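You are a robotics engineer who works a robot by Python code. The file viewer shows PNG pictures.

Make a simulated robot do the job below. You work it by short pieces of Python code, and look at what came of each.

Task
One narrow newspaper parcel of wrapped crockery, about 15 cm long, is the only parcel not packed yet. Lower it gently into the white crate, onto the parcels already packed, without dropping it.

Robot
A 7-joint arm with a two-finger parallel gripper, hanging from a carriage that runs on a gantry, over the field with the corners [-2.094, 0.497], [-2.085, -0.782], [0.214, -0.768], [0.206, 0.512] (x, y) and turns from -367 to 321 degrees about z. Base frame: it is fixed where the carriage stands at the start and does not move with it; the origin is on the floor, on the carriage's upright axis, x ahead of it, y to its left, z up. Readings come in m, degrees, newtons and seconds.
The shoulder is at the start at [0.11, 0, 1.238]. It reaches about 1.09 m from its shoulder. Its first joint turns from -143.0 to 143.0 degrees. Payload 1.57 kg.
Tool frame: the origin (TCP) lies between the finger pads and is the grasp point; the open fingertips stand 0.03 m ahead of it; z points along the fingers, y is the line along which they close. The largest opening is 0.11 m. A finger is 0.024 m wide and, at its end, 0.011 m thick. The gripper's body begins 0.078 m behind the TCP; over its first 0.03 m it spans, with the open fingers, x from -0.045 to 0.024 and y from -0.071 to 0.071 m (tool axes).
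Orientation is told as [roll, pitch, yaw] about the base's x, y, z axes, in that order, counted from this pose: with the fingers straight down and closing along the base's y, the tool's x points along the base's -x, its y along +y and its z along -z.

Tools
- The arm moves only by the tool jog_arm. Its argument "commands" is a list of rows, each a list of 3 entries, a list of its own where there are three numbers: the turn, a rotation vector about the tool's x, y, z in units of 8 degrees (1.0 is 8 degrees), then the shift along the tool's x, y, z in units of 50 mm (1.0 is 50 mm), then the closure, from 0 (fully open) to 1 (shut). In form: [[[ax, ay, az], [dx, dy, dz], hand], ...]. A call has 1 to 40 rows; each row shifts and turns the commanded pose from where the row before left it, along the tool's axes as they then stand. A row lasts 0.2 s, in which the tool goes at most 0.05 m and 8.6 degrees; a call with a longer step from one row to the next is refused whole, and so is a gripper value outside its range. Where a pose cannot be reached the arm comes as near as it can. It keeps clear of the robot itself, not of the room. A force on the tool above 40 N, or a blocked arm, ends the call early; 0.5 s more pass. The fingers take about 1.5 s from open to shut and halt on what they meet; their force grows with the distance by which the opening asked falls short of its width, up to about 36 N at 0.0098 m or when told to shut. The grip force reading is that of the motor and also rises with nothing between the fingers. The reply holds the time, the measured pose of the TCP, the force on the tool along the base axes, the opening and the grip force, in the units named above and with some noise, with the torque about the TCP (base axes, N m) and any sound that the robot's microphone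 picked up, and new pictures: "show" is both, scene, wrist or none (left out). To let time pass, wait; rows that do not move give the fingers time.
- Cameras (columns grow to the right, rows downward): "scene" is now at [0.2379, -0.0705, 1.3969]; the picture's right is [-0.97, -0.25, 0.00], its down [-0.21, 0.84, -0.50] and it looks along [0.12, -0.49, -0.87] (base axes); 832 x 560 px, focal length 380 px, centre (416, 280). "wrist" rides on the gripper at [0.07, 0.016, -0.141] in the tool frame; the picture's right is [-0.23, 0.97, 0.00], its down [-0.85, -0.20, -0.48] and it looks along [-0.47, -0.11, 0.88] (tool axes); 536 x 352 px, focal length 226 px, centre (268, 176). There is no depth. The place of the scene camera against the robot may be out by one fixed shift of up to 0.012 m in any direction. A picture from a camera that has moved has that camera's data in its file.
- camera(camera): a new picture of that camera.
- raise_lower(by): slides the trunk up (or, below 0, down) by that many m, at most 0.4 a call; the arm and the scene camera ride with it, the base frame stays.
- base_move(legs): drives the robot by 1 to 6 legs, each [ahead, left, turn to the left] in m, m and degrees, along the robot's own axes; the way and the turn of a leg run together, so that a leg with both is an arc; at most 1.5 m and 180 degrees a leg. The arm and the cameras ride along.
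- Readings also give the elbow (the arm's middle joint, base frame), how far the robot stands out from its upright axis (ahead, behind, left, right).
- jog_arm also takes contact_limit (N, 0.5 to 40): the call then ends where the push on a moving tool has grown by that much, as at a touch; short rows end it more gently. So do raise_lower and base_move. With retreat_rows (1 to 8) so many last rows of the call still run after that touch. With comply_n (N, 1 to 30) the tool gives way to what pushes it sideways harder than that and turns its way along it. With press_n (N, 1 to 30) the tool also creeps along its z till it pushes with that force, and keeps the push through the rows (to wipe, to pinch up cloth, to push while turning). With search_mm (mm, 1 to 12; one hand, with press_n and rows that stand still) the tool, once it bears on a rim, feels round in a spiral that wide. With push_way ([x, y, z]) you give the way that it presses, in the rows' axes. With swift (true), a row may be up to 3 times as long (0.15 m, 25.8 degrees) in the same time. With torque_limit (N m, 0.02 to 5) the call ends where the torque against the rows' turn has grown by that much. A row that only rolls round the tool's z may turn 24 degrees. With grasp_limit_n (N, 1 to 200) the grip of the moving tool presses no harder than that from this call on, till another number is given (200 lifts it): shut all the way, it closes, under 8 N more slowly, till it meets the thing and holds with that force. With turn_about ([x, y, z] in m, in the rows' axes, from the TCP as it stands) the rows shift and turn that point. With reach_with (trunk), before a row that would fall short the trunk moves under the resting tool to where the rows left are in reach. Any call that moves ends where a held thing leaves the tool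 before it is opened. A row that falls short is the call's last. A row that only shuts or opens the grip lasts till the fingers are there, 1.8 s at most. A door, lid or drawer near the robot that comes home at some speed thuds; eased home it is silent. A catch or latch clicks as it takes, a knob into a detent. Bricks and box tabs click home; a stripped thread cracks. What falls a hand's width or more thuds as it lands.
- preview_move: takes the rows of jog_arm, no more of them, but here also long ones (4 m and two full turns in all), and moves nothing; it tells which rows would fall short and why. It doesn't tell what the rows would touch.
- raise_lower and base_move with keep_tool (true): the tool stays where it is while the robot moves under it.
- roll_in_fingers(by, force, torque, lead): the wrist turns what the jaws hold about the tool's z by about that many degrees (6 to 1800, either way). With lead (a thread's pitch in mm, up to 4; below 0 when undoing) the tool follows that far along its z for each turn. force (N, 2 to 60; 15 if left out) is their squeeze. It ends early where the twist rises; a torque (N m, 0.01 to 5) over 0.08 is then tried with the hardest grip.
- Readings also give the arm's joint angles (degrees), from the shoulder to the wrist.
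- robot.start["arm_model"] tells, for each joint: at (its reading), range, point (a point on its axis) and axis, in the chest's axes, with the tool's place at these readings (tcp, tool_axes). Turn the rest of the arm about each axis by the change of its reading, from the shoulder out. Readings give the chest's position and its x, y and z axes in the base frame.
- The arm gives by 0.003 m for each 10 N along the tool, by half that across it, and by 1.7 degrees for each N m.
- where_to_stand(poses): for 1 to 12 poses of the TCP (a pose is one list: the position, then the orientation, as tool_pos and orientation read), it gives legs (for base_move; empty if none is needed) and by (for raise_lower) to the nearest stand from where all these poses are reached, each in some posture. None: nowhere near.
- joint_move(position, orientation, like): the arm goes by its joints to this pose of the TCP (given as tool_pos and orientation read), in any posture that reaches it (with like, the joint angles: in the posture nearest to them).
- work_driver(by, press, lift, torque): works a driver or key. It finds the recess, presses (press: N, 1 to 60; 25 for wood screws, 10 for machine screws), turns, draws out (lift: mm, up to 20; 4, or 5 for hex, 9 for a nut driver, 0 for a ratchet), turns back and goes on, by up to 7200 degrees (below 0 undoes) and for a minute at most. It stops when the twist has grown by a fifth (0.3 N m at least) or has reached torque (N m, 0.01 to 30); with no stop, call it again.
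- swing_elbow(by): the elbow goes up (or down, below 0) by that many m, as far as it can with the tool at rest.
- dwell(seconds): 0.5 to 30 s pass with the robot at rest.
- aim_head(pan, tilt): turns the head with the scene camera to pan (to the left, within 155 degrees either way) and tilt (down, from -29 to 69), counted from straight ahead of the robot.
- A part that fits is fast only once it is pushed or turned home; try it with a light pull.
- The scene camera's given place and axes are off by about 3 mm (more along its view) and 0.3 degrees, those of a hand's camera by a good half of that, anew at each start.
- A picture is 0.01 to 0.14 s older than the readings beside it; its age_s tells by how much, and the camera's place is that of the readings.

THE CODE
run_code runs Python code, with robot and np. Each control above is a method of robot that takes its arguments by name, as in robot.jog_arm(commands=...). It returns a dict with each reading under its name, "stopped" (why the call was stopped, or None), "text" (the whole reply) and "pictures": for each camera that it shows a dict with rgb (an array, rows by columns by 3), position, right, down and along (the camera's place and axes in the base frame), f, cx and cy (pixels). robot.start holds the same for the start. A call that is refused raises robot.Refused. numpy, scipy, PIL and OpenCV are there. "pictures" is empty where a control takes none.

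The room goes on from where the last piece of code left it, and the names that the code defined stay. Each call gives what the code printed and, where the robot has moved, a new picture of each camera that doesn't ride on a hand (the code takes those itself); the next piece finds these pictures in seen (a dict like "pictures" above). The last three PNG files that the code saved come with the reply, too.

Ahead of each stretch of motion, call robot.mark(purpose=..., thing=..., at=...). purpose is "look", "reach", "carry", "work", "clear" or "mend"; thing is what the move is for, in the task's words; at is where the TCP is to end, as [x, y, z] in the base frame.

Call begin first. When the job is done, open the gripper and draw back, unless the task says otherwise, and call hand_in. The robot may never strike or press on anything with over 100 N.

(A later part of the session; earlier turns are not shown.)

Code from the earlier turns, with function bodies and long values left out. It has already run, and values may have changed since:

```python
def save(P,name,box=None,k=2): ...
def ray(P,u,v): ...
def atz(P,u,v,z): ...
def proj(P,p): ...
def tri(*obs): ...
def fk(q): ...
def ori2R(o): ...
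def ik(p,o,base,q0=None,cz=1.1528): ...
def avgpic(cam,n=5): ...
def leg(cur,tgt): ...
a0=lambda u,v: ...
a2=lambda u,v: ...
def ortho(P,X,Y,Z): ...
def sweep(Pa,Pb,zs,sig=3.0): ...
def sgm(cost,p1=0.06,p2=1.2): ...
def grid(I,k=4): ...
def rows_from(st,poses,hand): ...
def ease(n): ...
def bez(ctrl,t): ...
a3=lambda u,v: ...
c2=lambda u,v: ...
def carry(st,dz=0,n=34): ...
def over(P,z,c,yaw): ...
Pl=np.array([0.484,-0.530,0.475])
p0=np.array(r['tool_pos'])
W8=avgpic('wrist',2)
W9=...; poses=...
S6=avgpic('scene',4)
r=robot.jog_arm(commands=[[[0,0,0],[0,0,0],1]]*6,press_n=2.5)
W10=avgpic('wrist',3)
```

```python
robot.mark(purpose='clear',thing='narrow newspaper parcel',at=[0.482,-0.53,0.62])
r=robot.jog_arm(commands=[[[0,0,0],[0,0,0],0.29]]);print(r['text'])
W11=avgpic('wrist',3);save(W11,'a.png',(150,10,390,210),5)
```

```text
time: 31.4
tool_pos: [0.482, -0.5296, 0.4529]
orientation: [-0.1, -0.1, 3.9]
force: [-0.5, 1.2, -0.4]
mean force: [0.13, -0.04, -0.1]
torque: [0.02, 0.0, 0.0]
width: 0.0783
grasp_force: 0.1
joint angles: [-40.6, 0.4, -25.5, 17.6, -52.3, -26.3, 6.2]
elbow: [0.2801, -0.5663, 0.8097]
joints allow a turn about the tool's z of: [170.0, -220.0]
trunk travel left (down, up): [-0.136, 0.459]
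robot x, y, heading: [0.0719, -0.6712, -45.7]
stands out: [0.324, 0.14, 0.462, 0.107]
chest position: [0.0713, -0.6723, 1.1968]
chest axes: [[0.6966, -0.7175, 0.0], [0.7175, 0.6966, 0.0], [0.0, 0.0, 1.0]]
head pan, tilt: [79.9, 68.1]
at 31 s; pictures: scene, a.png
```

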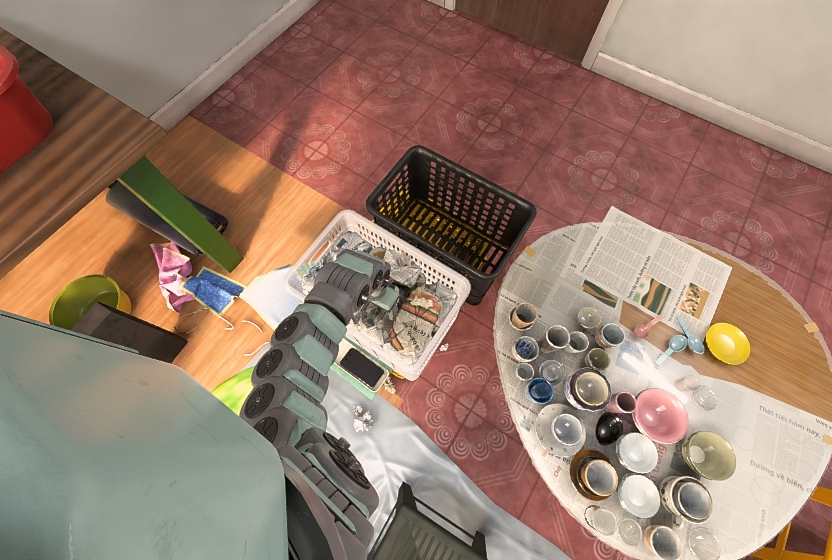

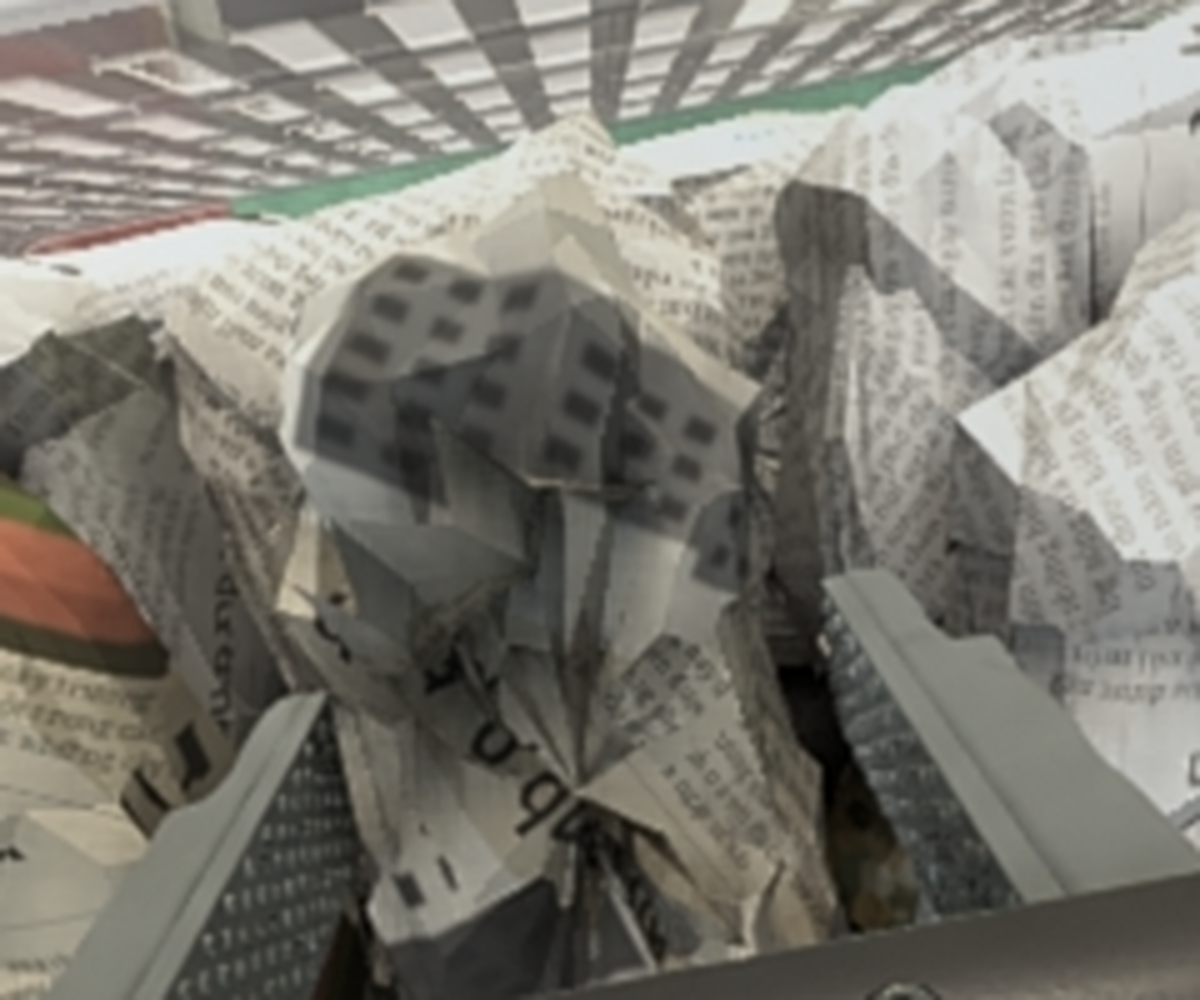

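```python
p0=np.array(r['tool_pos']);E=np.array([0.482,-0.53,0.65])
robot.mark(purpose='clear',thing='narrow newspaper parcel',at=E.tolist())
poses=[(p0+(E-p0)*t,[0,0,3.9]) for t in ease(12)]
hand=[0.29 if p[2]<0.53 else 0 for p,o in poses]
rows=rows_from(r,poses,hand)
pv=robot.preview_move(commands=rows)['text'];print(pv)
if 'every row' in pv:
    r=robot.jog_arm(commands=rows);print(r['text'])
    W12=avgpic('wrist',3);save(W12,'b.png',None,2)
    S7=avgpic('scene',3);save(S7,'c.png',(280,200,480,400),5)
```

```text
every row is in reach
time: 34.1
tool_pos: [0.4811, -0.5281, 0.6486]
orientation: [0.0, -0.1, 3.9]
force: [0.3, 0.1, 0.4]
torque: [0.0, 0.01, -0.01]
width: 0.1103
grasp_force: 0.1
joint angles: [-68.3, 3.5, -31.1, 29.2, -69.5, -37.2, -7.1]
elbow: [0.2649, -0.5167, 0.9028]
joints allow a turn about the tool's z of: [180.0, -160.0]
trunk travel left (down, up): [-0.135, 0.46]
robot x, y, heading: [0.0719, -0.6712, -45.7]
stands out: [0.324, 0.14, 0.462, 0.1]
chest position: [0.0714, -0.6723, 1.1968]
chest axes: [[0.6966, -0.7175, 0.0], [0.7175, 0.6966, 0.0], [0.0, 0.0, 1.0]]
head pan, tilt: [79.9, 68.1]
at 34 s; pictures: scene, b.png, c.png
```

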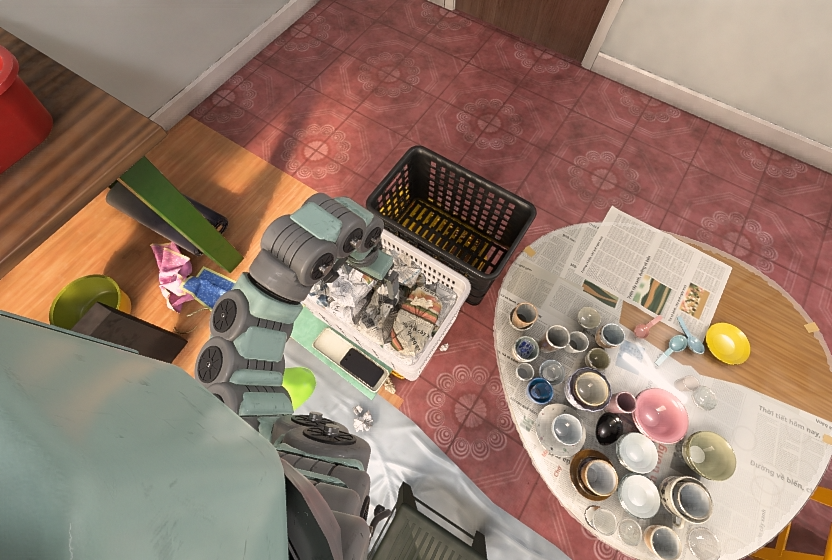

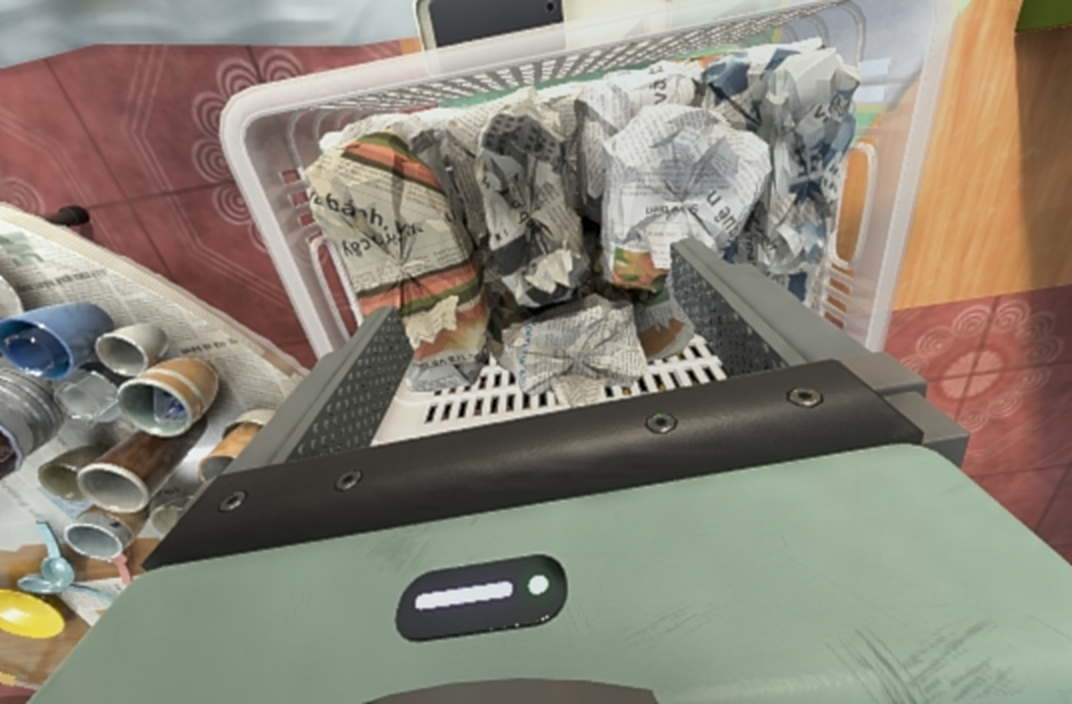

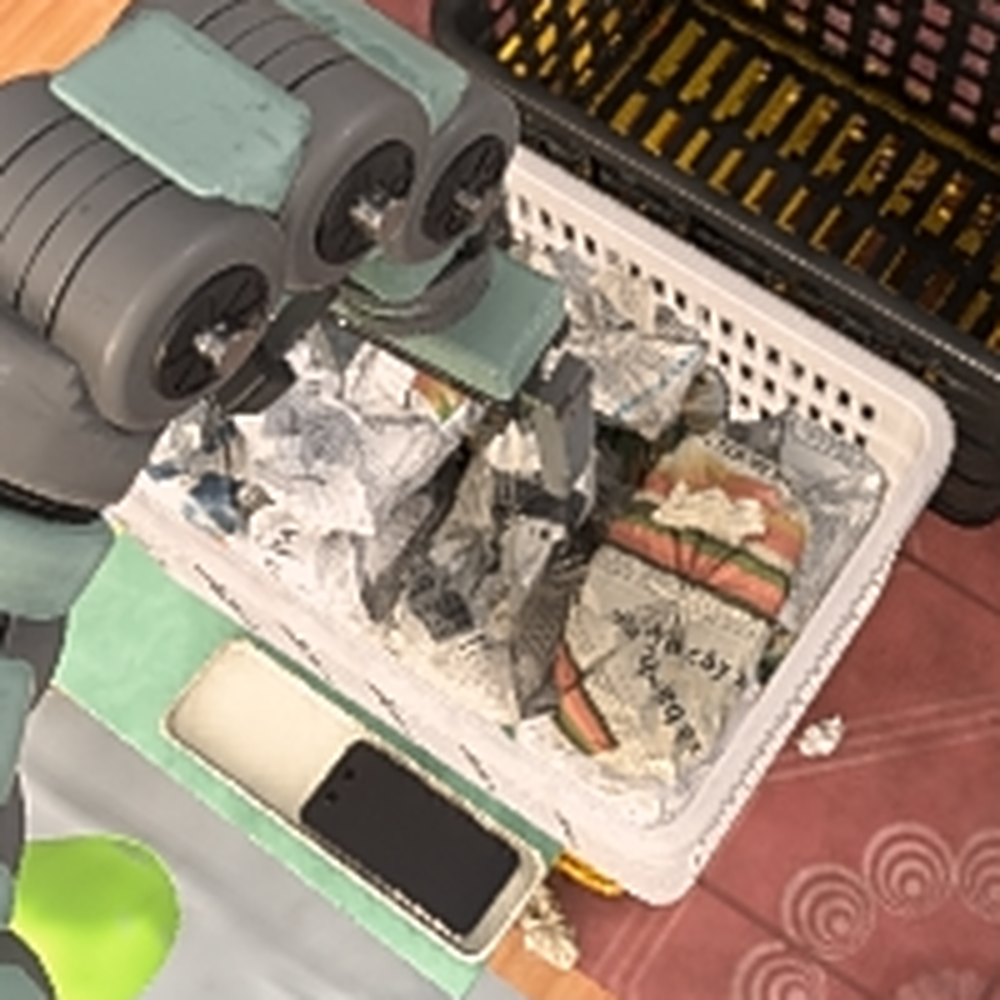

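Request:
hand_in()

```text
Handed in.
```

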